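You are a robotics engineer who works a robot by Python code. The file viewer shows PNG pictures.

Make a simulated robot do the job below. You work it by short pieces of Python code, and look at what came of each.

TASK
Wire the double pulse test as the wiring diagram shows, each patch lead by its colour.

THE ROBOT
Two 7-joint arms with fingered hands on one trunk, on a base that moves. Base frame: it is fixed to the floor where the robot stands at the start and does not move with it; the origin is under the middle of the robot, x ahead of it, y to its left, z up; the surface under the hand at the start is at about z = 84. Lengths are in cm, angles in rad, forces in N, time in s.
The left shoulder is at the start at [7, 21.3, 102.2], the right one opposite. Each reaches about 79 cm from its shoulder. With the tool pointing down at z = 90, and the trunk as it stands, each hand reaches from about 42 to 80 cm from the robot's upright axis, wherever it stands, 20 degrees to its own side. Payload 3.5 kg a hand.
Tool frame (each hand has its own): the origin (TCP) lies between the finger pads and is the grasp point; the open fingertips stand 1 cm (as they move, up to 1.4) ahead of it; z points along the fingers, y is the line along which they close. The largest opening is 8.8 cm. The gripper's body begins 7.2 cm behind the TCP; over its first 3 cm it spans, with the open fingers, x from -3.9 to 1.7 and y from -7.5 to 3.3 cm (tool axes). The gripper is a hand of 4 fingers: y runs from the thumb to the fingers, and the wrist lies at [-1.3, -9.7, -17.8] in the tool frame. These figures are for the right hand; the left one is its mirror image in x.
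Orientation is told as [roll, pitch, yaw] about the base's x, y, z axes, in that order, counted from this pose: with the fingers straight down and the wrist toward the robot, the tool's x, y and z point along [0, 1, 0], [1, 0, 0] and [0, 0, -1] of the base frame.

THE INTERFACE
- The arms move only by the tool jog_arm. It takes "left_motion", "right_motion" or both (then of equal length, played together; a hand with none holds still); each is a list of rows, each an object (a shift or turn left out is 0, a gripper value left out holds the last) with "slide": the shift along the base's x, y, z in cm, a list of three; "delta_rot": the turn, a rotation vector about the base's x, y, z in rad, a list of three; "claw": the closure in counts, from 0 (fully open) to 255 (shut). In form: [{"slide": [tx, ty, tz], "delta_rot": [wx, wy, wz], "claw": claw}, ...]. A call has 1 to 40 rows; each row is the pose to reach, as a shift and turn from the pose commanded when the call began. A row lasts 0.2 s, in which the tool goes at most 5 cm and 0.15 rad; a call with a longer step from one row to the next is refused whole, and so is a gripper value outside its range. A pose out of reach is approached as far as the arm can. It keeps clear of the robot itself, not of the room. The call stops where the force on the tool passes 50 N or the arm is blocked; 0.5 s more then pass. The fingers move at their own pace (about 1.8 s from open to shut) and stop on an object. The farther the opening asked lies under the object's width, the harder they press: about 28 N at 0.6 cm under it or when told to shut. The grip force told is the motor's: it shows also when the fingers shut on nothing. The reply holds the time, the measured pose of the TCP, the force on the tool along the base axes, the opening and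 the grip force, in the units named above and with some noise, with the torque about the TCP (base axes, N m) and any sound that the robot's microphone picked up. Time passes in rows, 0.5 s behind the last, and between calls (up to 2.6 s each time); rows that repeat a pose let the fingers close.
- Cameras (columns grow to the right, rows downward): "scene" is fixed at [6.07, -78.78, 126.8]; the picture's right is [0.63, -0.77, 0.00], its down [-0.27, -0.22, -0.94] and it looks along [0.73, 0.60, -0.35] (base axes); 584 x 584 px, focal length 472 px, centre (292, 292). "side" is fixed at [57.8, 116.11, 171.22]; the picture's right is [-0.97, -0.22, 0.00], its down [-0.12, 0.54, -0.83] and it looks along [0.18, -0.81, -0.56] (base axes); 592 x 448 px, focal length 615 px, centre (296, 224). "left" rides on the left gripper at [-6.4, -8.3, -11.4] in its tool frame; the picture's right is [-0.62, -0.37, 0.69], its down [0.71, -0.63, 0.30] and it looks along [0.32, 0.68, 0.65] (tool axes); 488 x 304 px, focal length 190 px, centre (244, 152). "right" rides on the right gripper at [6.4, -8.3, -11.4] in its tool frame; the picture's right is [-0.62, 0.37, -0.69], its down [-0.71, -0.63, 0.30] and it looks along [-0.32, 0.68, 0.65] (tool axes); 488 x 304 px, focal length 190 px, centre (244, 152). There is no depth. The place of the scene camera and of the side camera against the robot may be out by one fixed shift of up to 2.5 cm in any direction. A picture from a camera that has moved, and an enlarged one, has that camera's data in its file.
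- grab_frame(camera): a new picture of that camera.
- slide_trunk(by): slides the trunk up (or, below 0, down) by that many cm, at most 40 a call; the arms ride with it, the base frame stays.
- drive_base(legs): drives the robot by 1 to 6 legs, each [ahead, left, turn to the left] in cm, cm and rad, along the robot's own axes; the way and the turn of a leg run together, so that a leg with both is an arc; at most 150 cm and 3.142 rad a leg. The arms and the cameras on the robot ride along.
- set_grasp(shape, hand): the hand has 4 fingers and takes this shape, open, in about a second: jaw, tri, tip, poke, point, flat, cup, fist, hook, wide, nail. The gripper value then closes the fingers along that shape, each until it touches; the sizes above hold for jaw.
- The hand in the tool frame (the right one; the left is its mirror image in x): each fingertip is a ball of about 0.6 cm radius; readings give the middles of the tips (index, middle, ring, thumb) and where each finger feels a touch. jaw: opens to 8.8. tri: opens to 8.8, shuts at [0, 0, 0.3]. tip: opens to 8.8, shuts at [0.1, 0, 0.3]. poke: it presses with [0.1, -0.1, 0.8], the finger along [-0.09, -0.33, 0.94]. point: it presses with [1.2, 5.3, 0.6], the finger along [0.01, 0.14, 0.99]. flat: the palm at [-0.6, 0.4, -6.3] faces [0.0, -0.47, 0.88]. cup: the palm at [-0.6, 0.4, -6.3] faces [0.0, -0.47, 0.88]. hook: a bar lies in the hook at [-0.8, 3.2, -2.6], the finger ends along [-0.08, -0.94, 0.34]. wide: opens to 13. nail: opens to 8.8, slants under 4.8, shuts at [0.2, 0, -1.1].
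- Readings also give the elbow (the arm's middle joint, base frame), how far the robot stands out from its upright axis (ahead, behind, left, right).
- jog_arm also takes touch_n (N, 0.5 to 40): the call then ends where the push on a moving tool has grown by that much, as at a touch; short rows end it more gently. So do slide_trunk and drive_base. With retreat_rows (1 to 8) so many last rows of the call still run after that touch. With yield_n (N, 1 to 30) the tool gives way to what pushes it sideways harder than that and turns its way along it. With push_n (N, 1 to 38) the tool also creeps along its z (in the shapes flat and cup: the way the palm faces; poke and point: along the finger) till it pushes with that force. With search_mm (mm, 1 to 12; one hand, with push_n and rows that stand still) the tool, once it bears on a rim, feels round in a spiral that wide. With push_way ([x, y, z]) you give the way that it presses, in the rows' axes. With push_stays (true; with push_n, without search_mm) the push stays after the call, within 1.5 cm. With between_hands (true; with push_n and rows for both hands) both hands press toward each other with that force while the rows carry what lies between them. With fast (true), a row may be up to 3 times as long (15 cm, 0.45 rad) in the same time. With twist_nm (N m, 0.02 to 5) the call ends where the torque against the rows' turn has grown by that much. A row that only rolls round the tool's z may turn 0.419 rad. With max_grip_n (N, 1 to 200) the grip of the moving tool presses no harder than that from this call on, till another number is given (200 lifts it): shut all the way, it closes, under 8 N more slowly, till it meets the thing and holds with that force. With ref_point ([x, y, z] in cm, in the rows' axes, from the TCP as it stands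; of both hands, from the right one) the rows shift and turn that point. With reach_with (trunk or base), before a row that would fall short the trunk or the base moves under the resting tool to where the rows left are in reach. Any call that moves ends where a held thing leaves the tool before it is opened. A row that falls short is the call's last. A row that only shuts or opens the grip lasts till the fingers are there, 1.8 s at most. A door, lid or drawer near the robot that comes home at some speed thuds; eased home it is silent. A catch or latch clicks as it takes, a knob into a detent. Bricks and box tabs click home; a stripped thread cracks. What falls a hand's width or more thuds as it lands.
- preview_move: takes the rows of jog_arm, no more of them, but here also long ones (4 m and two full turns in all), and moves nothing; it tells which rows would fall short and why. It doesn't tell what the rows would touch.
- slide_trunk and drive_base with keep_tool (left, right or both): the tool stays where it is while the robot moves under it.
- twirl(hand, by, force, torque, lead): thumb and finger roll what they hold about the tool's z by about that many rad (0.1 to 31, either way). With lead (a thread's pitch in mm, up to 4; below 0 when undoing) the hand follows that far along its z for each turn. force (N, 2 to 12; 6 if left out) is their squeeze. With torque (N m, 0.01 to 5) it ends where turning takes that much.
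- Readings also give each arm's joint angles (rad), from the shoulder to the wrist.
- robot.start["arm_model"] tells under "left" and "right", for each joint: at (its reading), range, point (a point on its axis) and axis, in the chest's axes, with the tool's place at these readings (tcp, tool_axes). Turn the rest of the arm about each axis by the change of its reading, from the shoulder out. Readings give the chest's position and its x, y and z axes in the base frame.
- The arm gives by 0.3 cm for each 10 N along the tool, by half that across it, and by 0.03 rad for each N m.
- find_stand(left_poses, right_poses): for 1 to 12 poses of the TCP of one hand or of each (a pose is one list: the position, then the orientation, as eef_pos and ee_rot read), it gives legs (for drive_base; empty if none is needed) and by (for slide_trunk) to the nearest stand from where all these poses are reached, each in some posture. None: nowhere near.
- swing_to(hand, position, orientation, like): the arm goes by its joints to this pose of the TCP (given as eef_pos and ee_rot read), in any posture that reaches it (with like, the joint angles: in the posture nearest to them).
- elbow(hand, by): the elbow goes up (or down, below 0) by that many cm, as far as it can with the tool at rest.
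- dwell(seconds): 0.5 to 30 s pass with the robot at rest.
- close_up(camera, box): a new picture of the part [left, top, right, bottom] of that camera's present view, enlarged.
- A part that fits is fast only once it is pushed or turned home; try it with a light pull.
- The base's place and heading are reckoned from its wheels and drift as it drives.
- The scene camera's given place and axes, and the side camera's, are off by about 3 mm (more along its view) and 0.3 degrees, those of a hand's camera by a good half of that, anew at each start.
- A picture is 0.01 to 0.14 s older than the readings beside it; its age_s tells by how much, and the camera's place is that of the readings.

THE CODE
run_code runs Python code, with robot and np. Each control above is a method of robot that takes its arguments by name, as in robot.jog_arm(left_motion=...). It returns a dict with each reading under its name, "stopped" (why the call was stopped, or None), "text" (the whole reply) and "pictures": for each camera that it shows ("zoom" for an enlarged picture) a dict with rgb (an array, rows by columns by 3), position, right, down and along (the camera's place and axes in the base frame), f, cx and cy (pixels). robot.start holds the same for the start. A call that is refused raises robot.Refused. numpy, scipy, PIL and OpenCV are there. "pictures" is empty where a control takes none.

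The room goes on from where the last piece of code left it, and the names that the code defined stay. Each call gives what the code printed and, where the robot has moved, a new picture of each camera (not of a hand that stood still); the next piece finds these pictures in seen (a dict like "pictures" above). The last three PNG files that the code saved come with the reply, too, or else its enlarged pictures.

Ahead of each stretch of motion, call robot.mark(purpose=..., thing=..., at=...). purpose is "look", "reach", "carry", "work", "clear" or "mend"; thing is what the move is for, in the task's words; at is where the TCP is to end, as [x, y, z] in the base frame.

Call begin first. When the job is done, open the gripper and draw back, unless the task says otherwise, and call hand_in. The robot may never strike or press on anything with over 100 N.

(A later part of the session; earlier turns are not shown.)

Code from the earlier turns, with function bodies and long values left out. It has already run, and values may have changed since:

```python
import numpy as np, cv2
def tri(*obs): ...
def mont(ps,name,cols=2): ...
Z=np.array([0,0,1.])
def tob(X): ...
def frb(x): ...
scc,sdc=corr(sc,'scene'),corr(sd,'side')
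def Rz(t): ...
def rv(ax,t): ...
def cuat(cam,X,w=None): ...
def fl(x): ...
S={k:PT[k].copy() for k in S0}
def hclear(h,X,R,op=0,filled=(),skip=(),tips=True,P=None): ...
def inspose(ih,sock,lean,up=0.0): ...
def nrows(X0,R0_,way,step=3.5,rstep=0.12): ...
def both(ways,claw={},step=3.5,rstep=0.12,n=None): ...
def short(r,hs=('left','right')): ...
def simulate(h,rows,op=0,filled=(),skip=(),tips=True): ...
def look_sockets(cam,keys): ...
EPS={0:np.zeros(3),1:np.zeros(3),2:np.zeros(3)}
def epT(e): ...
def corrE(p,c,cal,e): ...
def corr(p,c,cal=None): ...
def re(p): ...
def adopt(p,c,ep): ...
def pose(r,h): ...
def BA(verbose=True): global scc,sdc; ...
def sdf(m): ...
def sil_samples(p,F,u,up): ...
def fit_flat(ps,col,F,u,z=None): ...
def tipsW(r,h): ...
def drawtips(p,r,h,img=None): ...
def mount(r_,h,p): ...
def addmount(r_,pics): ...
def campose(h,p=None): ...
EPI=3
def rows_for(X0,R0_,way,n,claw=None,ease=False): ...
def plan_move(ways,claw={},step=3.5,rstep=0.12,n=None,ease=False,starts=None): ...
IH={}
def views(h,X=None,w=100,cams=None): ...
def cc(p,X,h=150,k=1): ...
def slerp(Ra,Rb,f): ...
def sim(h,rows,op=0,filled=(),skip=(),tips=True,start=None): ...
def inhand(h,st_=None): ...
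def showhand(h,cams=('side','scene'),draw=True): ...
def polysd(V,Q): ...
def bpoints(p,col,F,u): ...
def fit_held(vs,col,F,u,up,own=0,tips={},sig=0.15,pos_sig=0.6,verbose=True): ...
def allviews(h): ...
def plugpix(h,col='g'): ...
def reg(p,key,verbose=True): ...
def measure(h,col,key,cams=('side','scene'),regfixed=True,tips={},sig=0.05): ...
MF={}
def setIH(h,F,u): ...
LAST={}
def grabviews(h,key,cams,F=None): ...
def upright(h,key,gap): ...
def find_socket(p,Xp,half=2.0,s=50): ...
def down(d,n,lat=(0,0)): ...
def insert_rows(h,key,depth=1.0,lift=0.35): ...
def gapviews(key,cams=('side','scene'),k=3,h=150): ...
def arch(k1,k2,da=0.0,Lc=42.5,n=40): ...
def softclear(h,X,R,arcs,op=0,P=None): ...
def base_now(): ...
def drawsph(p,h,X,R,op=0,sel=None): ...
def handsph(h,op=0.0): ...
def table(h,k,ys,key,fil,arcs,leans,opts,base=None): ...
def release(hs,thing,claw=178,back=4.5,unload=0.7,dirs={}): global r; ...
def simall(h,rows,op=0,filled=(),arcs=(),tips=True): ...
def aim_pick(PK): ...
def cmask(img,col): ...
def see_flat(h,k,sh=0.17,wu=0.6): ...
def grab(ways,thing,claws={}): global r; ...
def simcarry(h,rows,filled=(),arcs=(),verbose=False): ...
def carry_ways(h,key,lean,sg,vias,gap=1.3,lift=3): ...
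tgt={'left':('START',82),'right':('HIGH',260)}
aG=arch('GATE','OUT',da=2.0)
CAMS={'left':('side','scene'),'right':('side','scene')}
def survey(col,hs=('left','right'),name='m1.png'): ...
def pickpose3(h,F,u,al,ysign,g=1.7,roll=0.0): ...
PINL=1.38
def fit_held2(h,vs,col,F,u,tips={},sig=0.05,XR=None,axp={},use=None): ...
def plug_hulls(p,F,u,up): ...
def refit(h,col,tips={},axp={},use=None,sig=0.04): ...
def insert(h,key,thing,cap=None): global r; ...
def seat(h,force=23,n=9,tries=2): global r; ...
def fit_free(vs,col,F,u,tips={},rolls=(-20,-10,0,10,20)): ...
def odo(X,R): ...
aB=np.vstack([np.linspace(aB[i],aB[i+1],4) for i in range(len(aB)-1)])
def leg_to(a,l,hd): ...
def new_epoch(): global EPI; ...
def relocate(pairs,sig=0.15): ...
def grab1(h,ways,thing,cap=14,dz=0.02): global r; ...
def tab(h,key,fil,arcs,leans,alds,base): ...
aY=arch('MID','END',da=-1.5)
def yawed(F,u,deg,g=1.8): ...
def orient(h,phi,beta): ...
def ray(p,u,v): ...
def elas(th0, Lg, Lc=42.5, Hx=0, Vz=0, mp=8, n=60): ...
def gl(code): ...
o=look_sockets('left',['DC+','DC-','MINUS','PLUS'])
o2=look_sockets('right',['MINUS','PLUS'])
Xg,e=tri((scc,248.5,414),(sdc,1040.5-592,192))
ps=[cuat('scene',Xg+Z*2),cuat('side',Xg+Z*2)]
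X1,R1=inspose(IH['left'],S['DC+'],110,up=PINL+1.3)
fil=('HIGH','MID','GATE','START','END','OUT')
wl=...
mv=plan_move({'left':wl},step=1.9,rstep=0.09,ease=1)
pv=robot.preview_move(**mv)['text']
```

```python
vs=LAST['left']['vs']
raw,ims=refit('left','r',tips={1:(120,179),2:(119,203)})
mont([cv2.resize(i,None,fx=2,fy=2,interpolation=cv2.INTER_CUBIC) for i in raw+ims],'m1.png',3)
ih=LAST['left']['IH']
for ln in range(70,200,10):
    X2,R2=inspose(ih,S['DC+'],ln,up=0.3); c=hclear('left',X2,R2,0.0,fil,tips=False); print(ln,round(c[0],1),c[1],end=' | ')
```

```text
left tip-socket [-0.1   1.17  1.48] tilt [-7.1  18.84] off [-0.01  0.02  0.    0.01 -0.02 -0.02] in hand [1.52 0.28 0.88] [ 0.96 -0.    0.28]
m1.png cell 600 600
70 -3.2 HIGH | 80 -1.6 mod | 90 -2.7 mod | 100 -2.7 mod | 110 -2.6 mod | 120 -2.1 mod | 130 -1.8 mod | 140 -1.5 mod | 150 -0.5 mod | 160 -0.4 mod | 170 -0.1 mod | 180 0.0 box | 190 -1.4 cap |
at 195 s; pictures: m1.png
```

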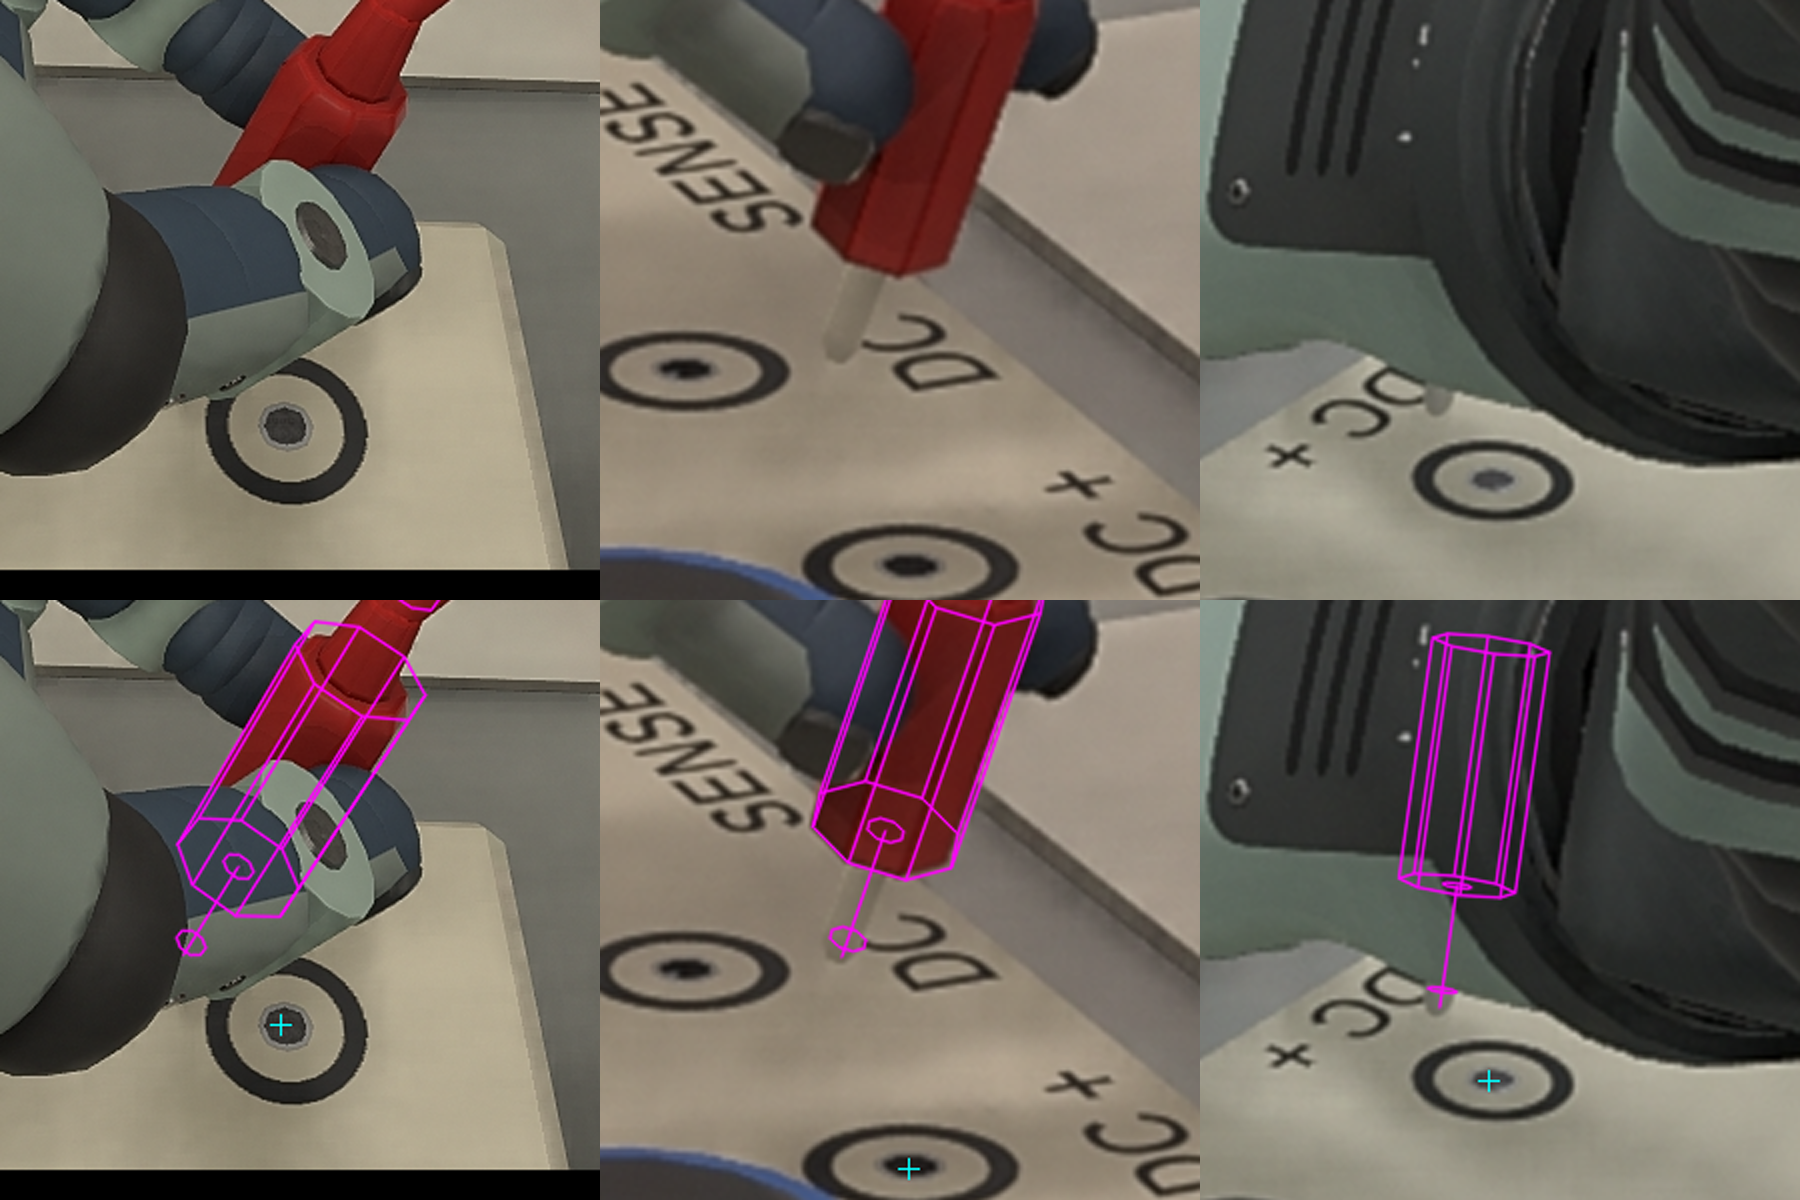

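```python
F,u=MF['left']; Cs=F+u*(PINL-0.2); d=S['DC+']-Cs; print(tob(d)); Re=Rz(EPS[EPI][2])
dxy=d*[1,1,0]+frb([0.0,-0.02,0]); ztop=d[2]+0.2   # shift that brings the tip level with the top
rows=[{'slide':fl(Re.T@(dxy*f+Z*(ztop+0.5)*g))} for f,g in((0.4,0.3),(0.8,0.65),(1,1))]+[{'slide':fl(Re.T@(dxy+Z*(ztop+s)))} for s in(0.3,0.12,-0.05,-0.18)]
robot.mark(purpose='work',thing='red plug into DC+',at=fl(campose('left')[0]+dxy+Z*(ztop-0.18)))
r=robot.jog_arm(left_motion=rows,touch_n=3.5); short(r,['left'])
survey('r',('left',))
```

```text
[ 0.07 -1.1  -1.66]
t 197.1 stopped: None
  left [78.65 11.08 91.88] F [ 1.71 -0.46  2.2 ] w 1.11 grip 9.7 q [ 1.4   0.17  0.95  1.21 -0.04  0.53 -0.03] tips [-0.09, 1.13, 0.31] [-0.11, -0.81, 0.24]
  > left_touch: [[-0.11, 0.79, 0.28], -, -, [-0.08, -0.43, 0.19]]
  > left joints allow a turn about the tool's z of: [0.873, -1.047]
  left DC+ match 0 cam shift [0. 0.]
left tip-socket [-0.11 -0.12 -0.15] tilt [-7.27 17.34] off [-0.09  0.07  0.02 -0.01  0.    0.  ] in hand [1.51 0.35 1.06] [ 0.95 -0.02  0.31]
m1.png cell 300 300
at 197 s; pictures: scene, left, side, m1.png
```

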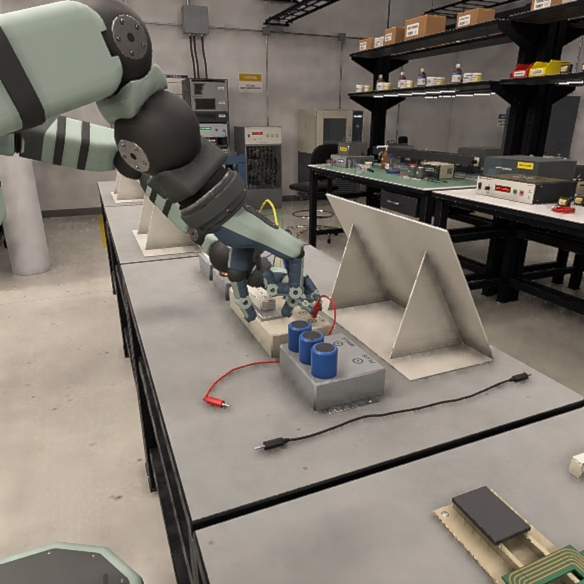

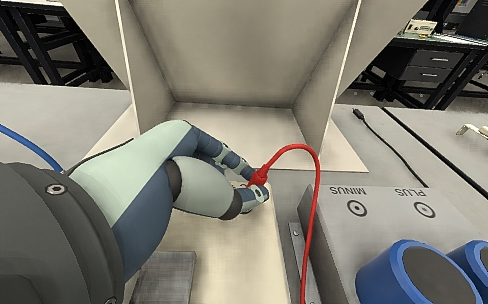

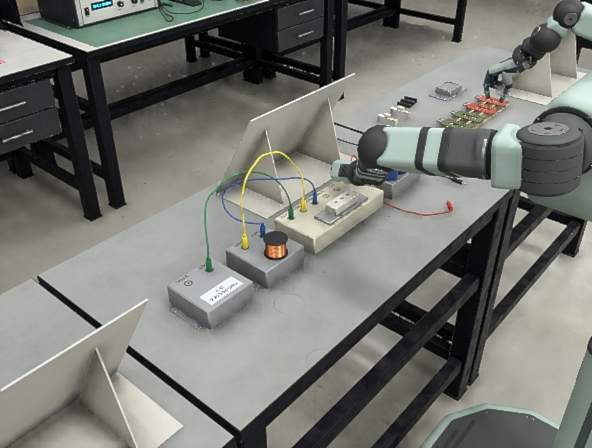

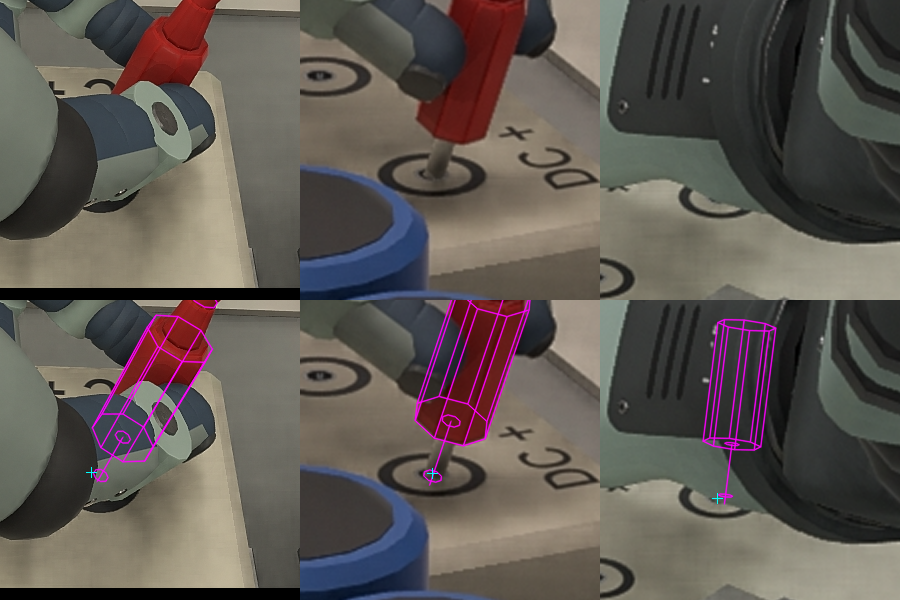

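```python
mont([cc(cuat('scene',S['DC+']),S['DC+']+Z*0.6,300,6),cc(cuat('side',S['DC+']),S['DC+']+Z*0.6,300,6)],'m1.png',2); print(r['text'][:600])
```

```text
m1.png cell 600 600
time_s: 197.1
left_eef_pos: [74.81, -26.68, 91.88]
left_ee_rot: [-0.922, -0.001, -0.135]
left_wrist_force: [1.3, -1.2, 2.2]
left_wrist_torque: [0.0, 0.02, 0.0]
left_gripper_width: 1.11
left_grip_force: 9.7
left_shape: tip
left_fingertips: [[-0.09, 1.13, 0.31], [0.77, -0.21, -4.91], [2.11, -0.44, -5.45], [-0.11, -0.81, 0.24]]
left_touch: [[-0.11, 0.79, 0.28], -, -, [-0.08, -0.43, 0.19]]
left_joint angles: [1.401, 0.166, 0.951, 1.213, -0.038, 0.532, -0.028]
left_elbow: [63.64, 13.06, 119.41]
right_eef_pos: [39.36, -46.61, 108.09]
right_ee_rot: [-0.003, 0.0, -0.585]
right_wrist_force: [-0.5, 0.1,
at 197 s; pictures: m1.png
```

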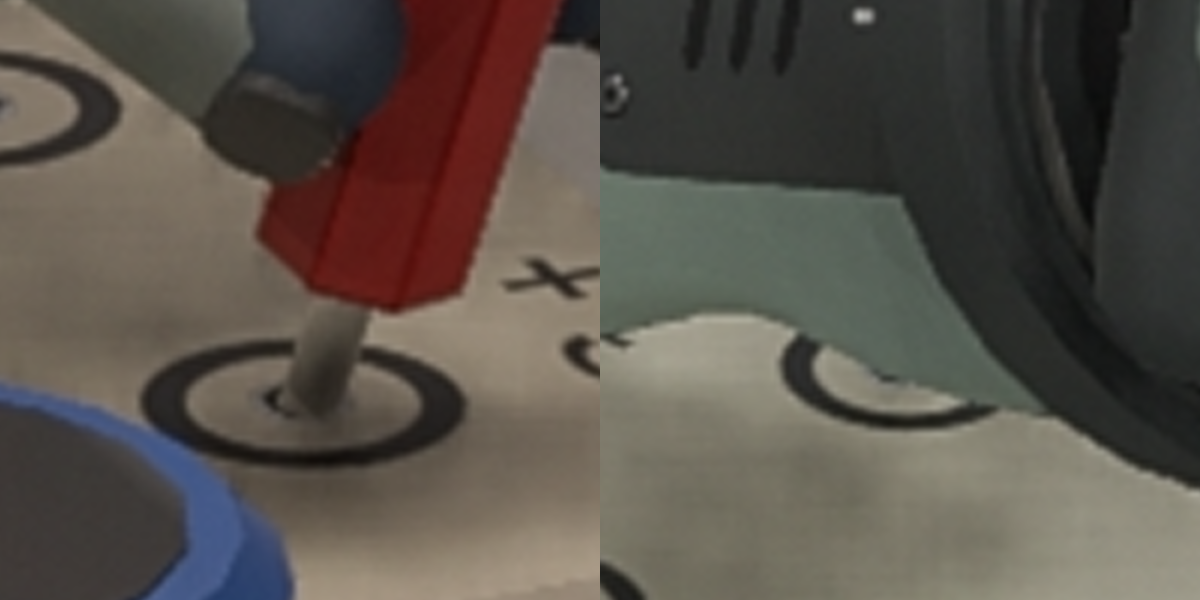

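```python
X0,Rn=campose('left'); F,u=MF['left']; Pn=F-u*1.68; dxy=(S['DC+']-Pn)*[1,1,0]; print(tob(dxy))
hv=frb([np.cos(np.radians(110)),np.sin(np.radians(110)),0]); ax=np.cross(hv,Z); w=ax*np.radians(4)
print('hand axis tilt',np.degrees(np.arccos(-Rn[2,2])),np.degrees(np.arccos(-(rv(ax,np.radians(4))@Rn)[2,2])))
rows=[{'slide':fl(Re.T@(dxy*f+Z*dz)),'delta_rot':fl(Re.T@w*f)} for f,dz in((0.1,-0.08),(0.22,-0.14),(0.4,-0.16),(0.6,-0.16),(0.8,-0.16),(0.95,-0.17),(1,-0.25),(1,-0.4),(1,-0.55),(1,-0.7),(1,-0.85))]
robot.mark(purpose='work',thing='red plug into DC+',at=fl(X0+dxy-Z*0.85))
r=robot.jog_arm(left_motion=rows,touch_n=4.5); short(r,['left']); print(tob(campose('left')[0]-X0))
mont([cc(cuat('scene',S['DC+']),S['DC+']+Z*1.2,300,4),cc(cuat('left',S['DC+']+Z*2,110),S['DC+']+Z*2,300,2)],'m1.png',2)
```

```text
[-0.28  1.04  0.  ]
hand axis tilt 52.92924664471503 48.92933067160075
t 200.1 stopped: stopped in row 11 (left hand): the force on the tool changed by as much as was asked; the commanded pose now lies on the row's line, as far along as the tool got
  left [78.5  12.26 91.41] F [-0.19 -1.79  2.3 ] w 0.93 grip 13.0 q [ 1.4   0.18  0.98  1.22  0.02  0.53 -0.06] tips [-0.23, 1.09, 0.25] [-0.17, -0.74, 0.25]
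  > left_touch: [[-0.16, 0.81, 0.27], -, -, [-0.21, -0.32, 0.26]]
  > left joints allow a turn about the tool's z of: [1.047, -1.047]
  > stopped in row 11 (left hand): the force on the tool changed by as much as was asked; the commanded pose now lies on the row's line, as far along as the tool got
[-0.17  0.98 -0.63]
m1.png cell 600 600
at 200 s; pictures: scene, left, side, m1.png
```

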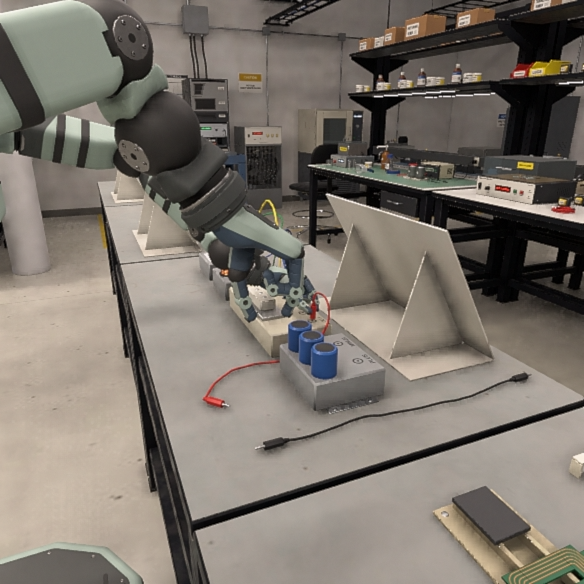

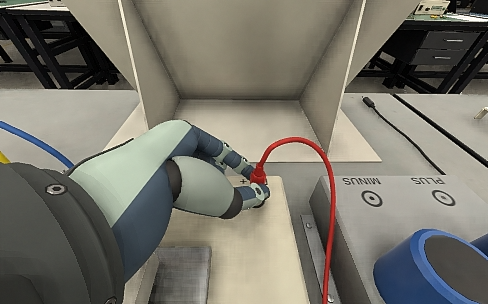

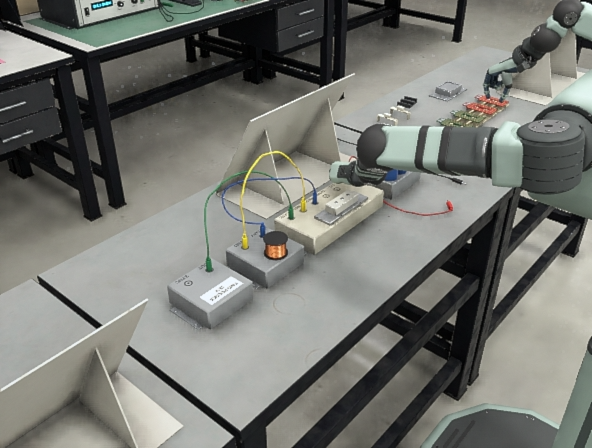

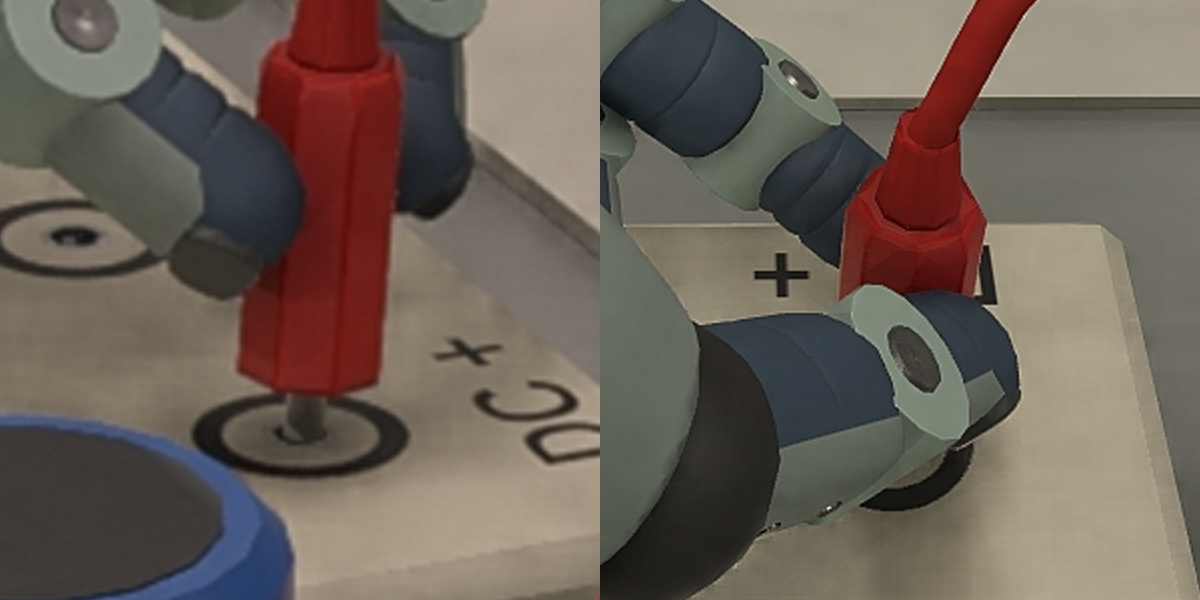

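```python
robot.mark(purpose='work',thing='red plug into DC+',at=fl(campose('left')[0]-Z*0.8))
ok=seat('left'); print(ok)
mont([cc(cuat('scene',S['DC+']),S['DC+']+Z*1.2,300,4),cc(cuat('left',S['DC+']+Z*2,110),S['DC+']+Z*2,300,2)],'m1.png',2)
```

```text
t 202.2 stopped: None
  left [78.56 12.28 90.6 ] F [-3.21  2.04 19.6 ] w 0.94 grip 27.3 q [ 1.37  0.16  0.96  1.16 -0.01  0.52 -0.07] tips [-0.08, 0.85, 0.16] [-0.92, -0.8, 0.22]
  > left_mean force: [-1.54, 1.3, 16.42]
  > left_touch: [[-0.15, 0.58, 0.2], -, -, [-0.89, -0.55, 0.08]]
  > right_mean force: [0.07, -0.14, -0.15]
  > left joints allow a turn about the tool's z of: [0.873, -1.047]
sank 0.92 z 90.51
t 203.3 stopped: None
  left [78.59 12.24 90.33] F [-3.94  2.56 22.  ] w 0.92 grip 28.7 q [ 1.36  0.15  0.95  1.15 -0.02  0.51 -0.07] tips [-0.12, 0.84, 0.07] [-1.16, -0.78, 0.25]
  > left_mean force: [-2.52, 3.7, 21.87]
  > left_touch: [[-0.19, 0.59, 0.23], -, -, [-0.96, -0.52, 0.04]]
  > right_mean force: [0.2, 0.22, -0.01]
  > left joints allow a turn about the tool's z of: [0.873, -1.047]
sank 0.13 z 90.38
False
m1.png cell 600 600
at 203 s; pictures: scene, left, side, m1.png
```

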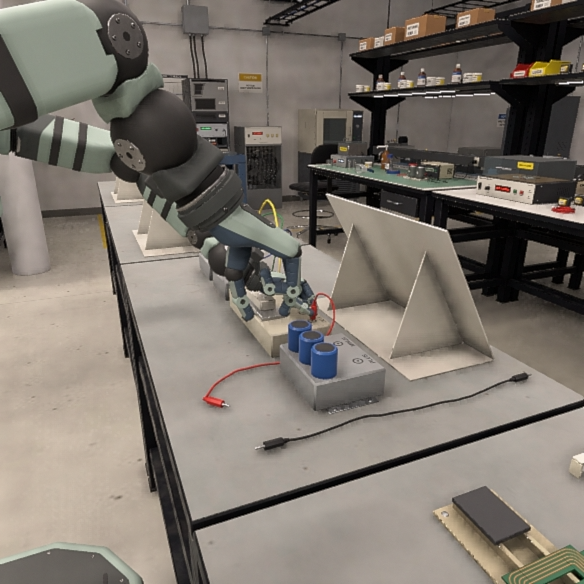

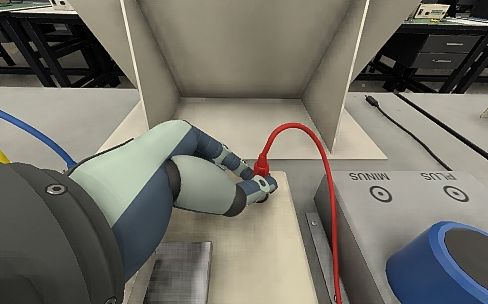

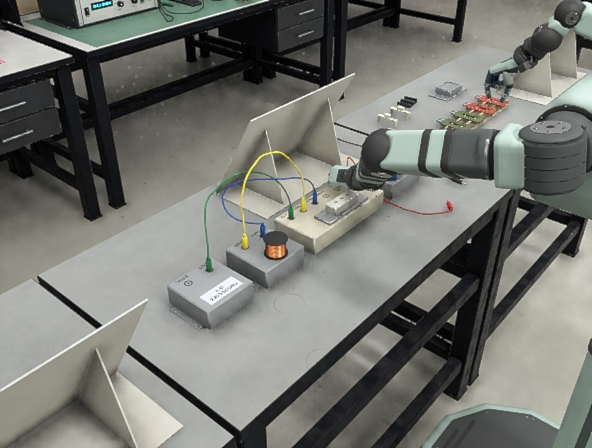

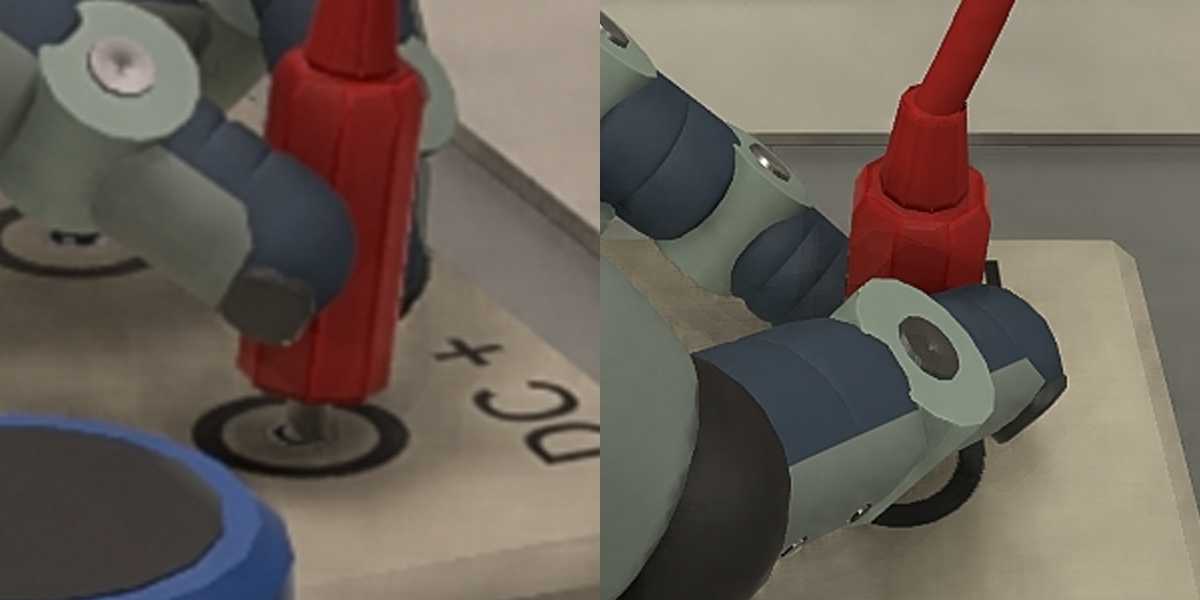

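```python
X0,Rn=campose('left'); print(tob(X0))
F=S['DC+']+Z*0.55; u=-Z
vs=[cuat('scene',F+Z),cuat('left',F+Z*1.5,110)]
Ff,uf,roll,ims=fit_free(vs,'r',F+frb([0.03,-0.03,0]),frb([-0.05,0.05,-1])/np.linalg.norm([-0.05,0.05,-1]))
print(tob(Ff-S['DC+']),np.degrees(tob(uf)[:2]))
mont([cv2.resize(i,None,fx=1.5,fy=1.5) for i in ims],'m1.png',4)
mont([cc(cuat('scene',S[k]),S[k]+Z*1.5,150,2) for k in('DC+',)]+[cc(cuat('side',S[k]),S[k]+Z*1.5,150,2) for k in('HIGH','MID','GATE')],'m2.png',4)
```

```text
[78.54 12.31 90.38]
free plug [78.97 12.   89.51] [-0.09  0.03 -1.  ] roll -8 off [-0.   -0.    0.14  0.13] cost 0.052
[0.15 0.06 0.45] [-5.3   1.46]
m1.png cell 450 450
m2.png cell 300 300
at 203 s; pictures: m1.png, m2.png
```

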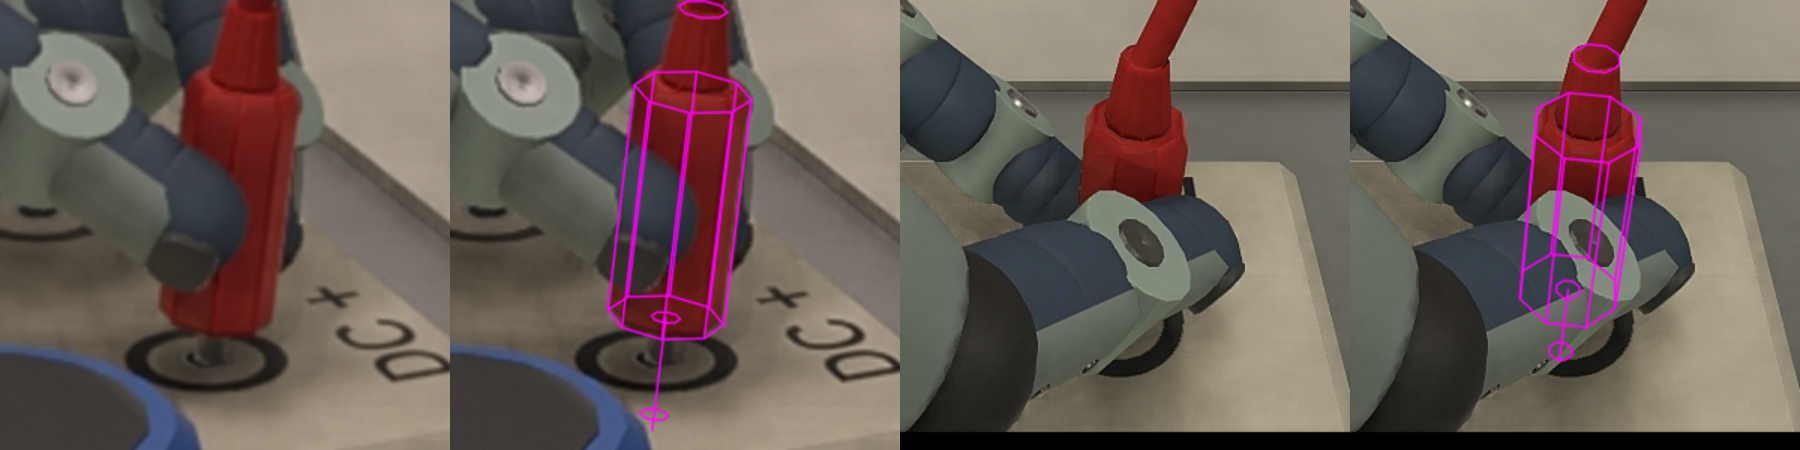

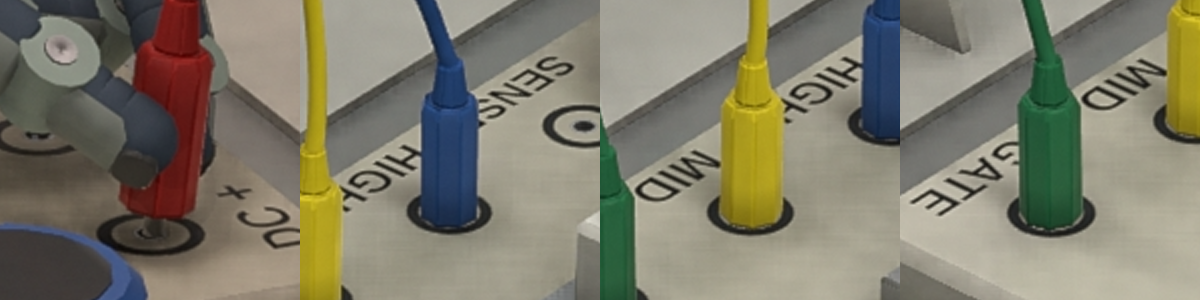

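```python
dl=frb([-0.05,-0.08,0])
rows=[{'slide':fl(Z*0.5)},{'slide':fl(Z*0.5),'claw':200},{'slide':fl(Re.T@dl+Z*1.2),'claw':200},{'slide':fl(Re.T@dl+Z*1.2),'claw':200},{'slide':fl(Re.T@dl+Z*1.2),'claw':255},{'slide':fl(Re.T@dl+Z*1.2),'claw':255},{'slide':fl(Re.T@dl+Z*1.2),'claw':255}]
robot.mark(purpose='mend',thing='red plug in DC+',at=fl(X0+dl+Z*1.2))
r=robot.jog_arm(left_motion=rows,max_grip_n=200); short(r,['left'])
mont([cc(cuat('scene',S['DC+']),S['DC+']+Z*1.2,300,4),cc(cuat('left',S['DC+']+Z*2,110),S['DC+']+Z*2,300,2)],'m1.png',2)
```

```text
t 206.7 stopped: None
  left [78.35 12.18 90.06] F [-1.95  1.57 -0.9 ] w 0.75 grip 27.9 q [ 1.38  0.16  0.96  1.19  0.02  0.53 -0.06] tips [-0.07, 0.99, 0.3] [0.09, -0.64, 0.21]
  > left_mean force: [-0.1, 0.84, 0.03]
  > left_touch: [[-0.1, 0.71, 0.31], -, -, [-0.07, -0.28, 0.29]]
  > right_mean force: [0.1, 0.17, -0.08]
  > left joints allow a turn about the tool's z of: [0.873, -1.047]
m1.png cell 600 600
at 207 s; pictures: scene, side, m1.png
```

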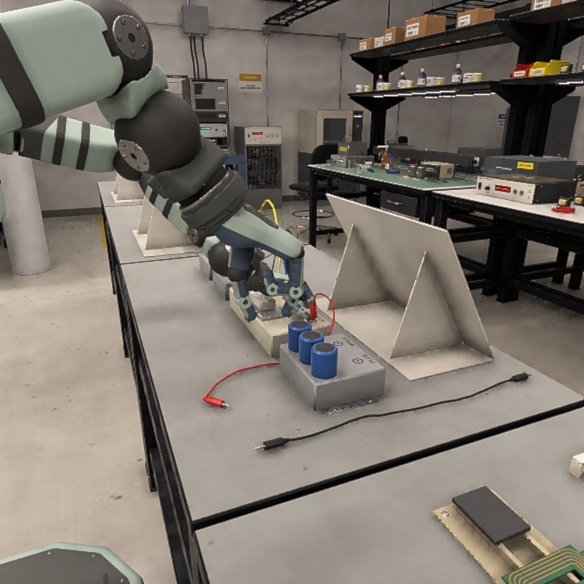

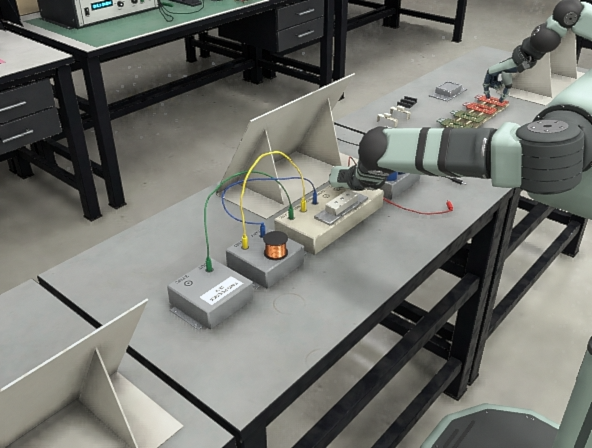

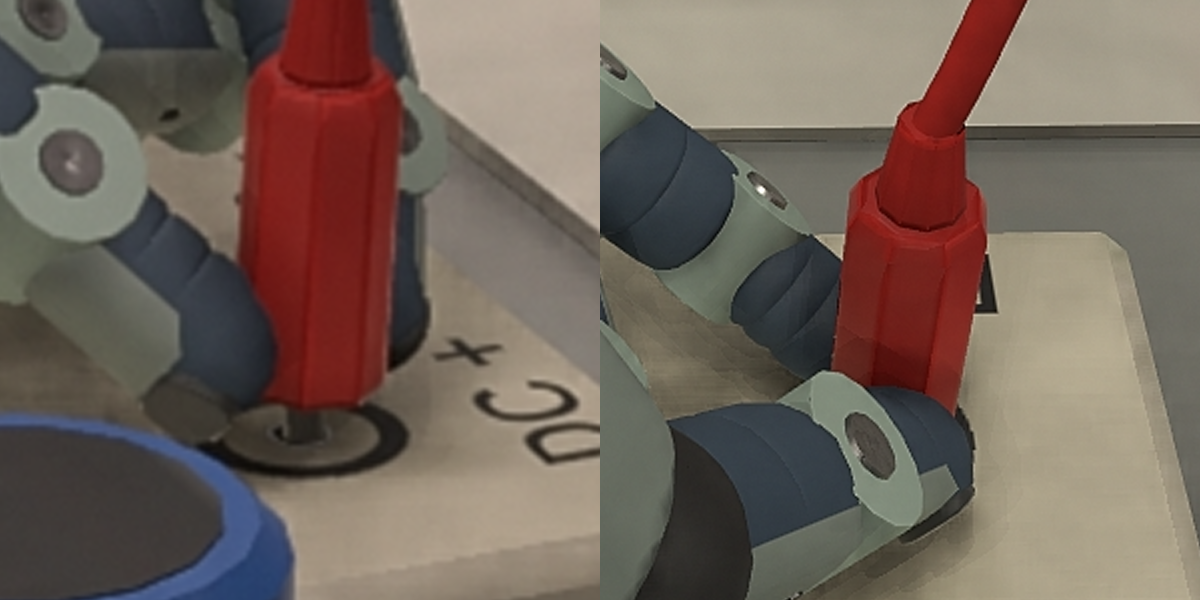

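```python
X0,Rn=campose('left'); dl=frb([0.12,-0.08,0]); s1=fl(Re.T@dl+Z*1.4)
rows=[{'claw':203},{'slide':fl(Re.T@dl*0.6+Z*0.9),'claw':203},{'slide':s1,'claw':203},{'slide':s1,'claw':203},{'slide':s1,'claw':255},{'slide':s1,'claw':255}]
robot.mark(purpose='mend',thing='red plug in DC+',at=fl(X0+dl+Z*1.4))
r=robot.jog_arm(left_motion=rows,max_grip_n=200); short(r,['left'])
mont([cc(cuat('scene',S['DC+']),S['DC+']+Z*1.2,300,4),cc(cuat('left',S['DC+']+Z*2,110),S['DC+']+Z*2,300,2)],'m1.png',2)
```

```text
t 209.8 stopped: None
  left [78.52 12.09 91.52] F [ 0.1   1.97 -0.6 ] w 0.43 grip 19.4 q [ 1.41  0.18  0.97  1.23  0.05  0.53 -0.04] tips [-0.11, 0.87, 0.38] [0.12, -0.75, 0.2]
  > left_mean force: [0.65, 0.82, 0.18]
  > left_touch: [[-0.1, 0.63, 0.43], -, -, [0.05, -0.46, 0.43]]
  > right_mean force: [-0.1, 0.08, 0.05]
  > left joints allow a turn about the tool's z of: [1.047, -1.047]
m1.png cell 600 600
at 210 s; pictures: scene, left, side, m1.png
```

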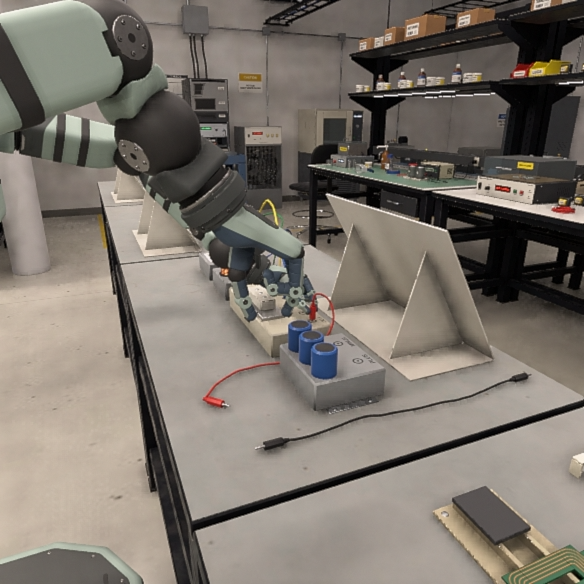

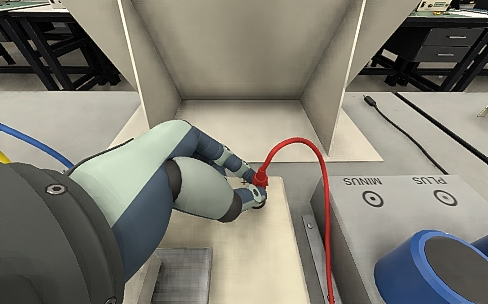

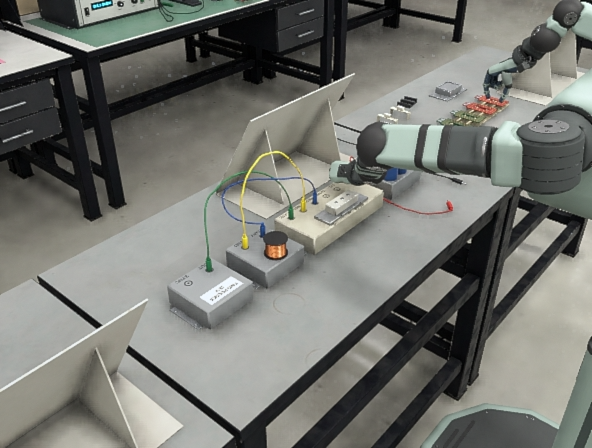

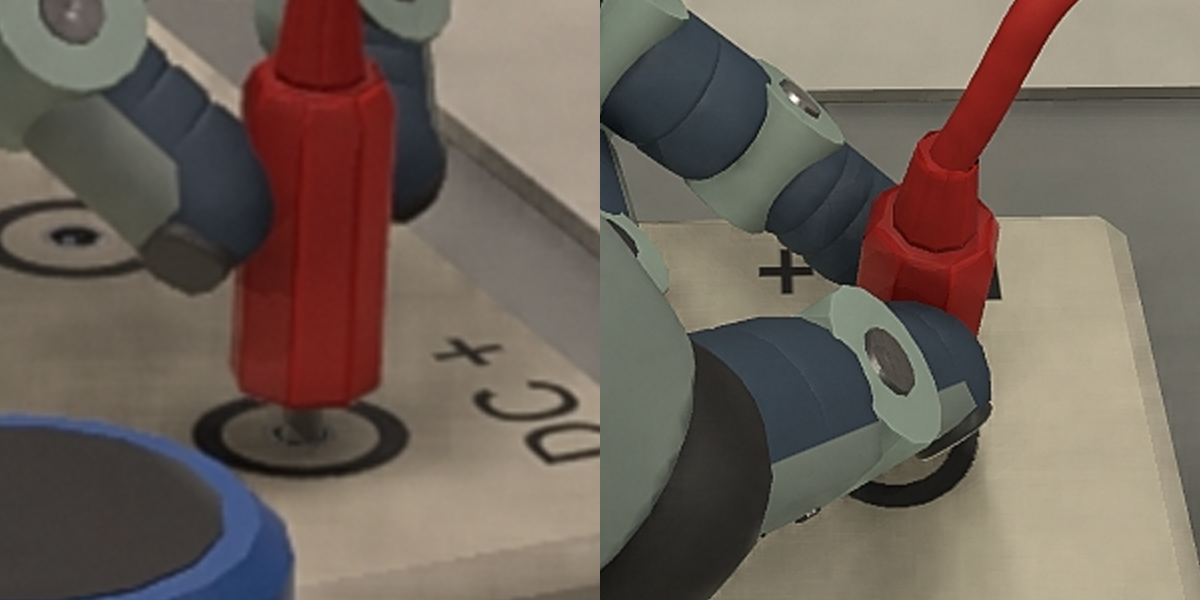

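```python
robot.mark(purpose='work',thing='red plug into DC+',at=fl(campose('left')[0]-Z*0.6))
ok=seat('left',force=24,n=8,tries=1); print(ok)
mont([cc(cuat('scene',S['DC+']),S['DC+']+Z*1.2,300,4),cc(cuat('left',S['DC+']+Z*2,110),S['DC+']+Z*2,300,2)],'m1.png',2)
```

```text
t 211.9 stopped: None
  left [78.55 12.86 89.91] F [-7.86 13.72 12.5 ] w 0.49 grip 28.1 q [ 1.37  0.16  0.94  1.16 -0.01  0.51 -0.06] tips [-0.23, 0.2, 0.1] [-0.24, -0.48, -0.03]
  > left_mean force: [-0.71, 9.57, 13.89]
  > left_touch: [[-0.37, 0.16, 0.65], -, -, [-0.48, -0.6, 0.59]]
  > right_mean force: [0.09, 0.03, -0.05]
  > left joints allow a turn about the tool's z of: [0.873, -1.047]
sank 1.64 z 89.94
False
m1.png cell 600 600
at 212 s; pictures: scene, right, left, side, m1.png
```

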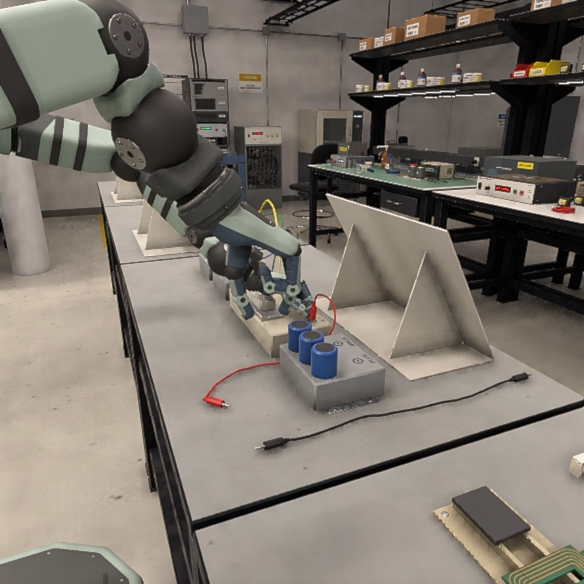

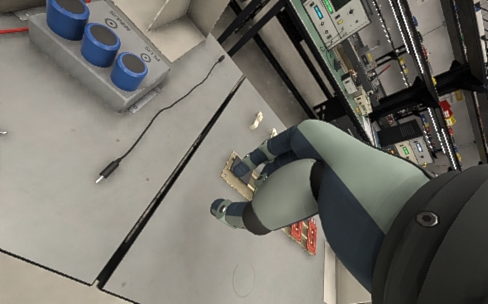

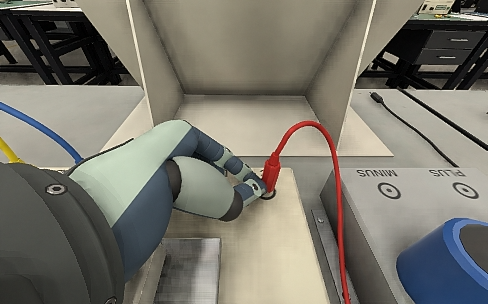

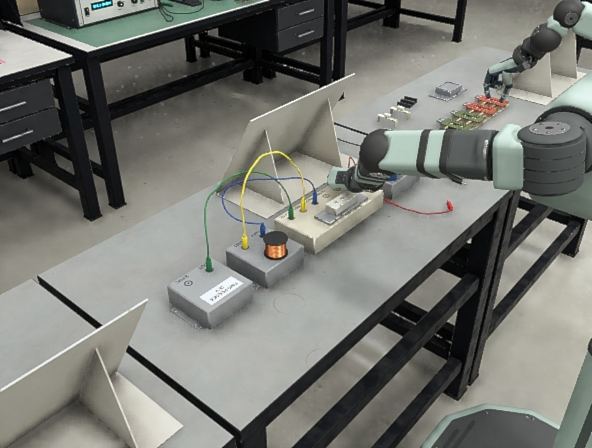

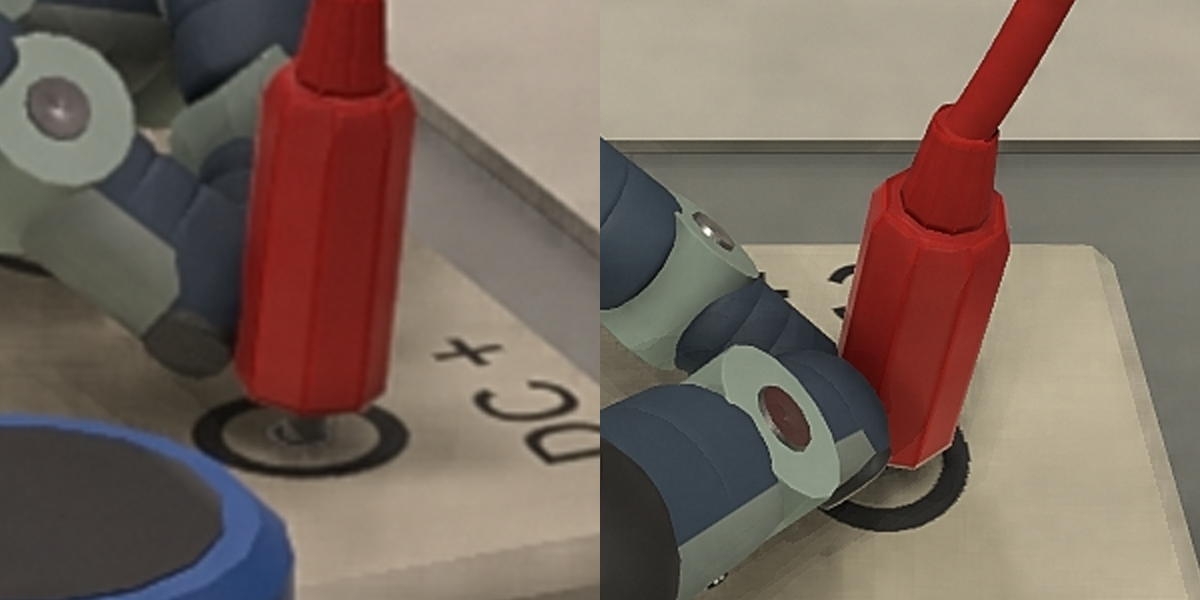

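```python
X0,Rn=campose('left')
rows=[{'slide':fl(Re.T@hv*0.7+Z*0.6)},{'slide':fl(Re.T@hv*1.0+Z*1.2),'claw':195},{'slide':fl(Re.T@hv*1.0+Z*2.2),'claw':195},{'slide':fl(Re.T@hv*1.0+Z*2.6),'claw':195}]
robot.mark(purpose='mend',thing='red plug in DC+',at=fl(X0+hv*0.3+Z*1.8))
r=robot.jog_arm(left_motion=rows); short(r,['left'])
X0,Rn=campose('left'); print(tob(X0))
o=look_sockets('left',['DC+','MINUS','PLUS'])
vs=[cuat('left',S['DC+']+Z*2,110),cuat('scene',S['DC+']+Z*1.5)]
Ff,uf,roll,ims=fit_free(vs,'r',S['DC+']+Z*0.45,frb([0,0.03,-1])/np.linalg.norm([0,0.03,-1]))
print(tob(Ff-S['DC+']),np.degrees(tob(uf)[:2]),'in tool',Rn.T@(Ff-X0),Rn.T@uf)
mont([cv2.resize(i,None,fx=1.5,fy=1.5) for i in ims],'m1.png',4)
```

```text
t 213.8 stopped: None
  left [78.07 12.88 92.03] F [-0.45 -0.01 -1.1 ] w 1.99 grip 0.1 q [ 1.43  0.21  0.96  1.28  0.04  0.55 -0.04] tips [0.0, 1.65, 0.26] [0.04, -1.72, 0.17]
  > left joints allow a turn about the tool's z of: [1.047, -1.222]
[78.1  13.02 91.9 ]
left DC+ 0.36 [-0.5  -0.63  0.  ]
left MINUS 0.8 [-0.07  0.24  0.  ]
left PLUS 0.8 [-0.07  0.4   0.  ]
free plug [78.77 11.87 89.37] [-0.    0.03 -1.  ] roll 19 off [ 0.    0.    0.05 -0.18] cost 0.04
[-0.05 -0.08  0.3 ] [-0.12  1.73] in tool [1.04 0.23 2.65] [0.77 0.01 0.64]
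m1.png cell 450 450
at 214 s; pictures: scene, right, left, side, m1.png
```

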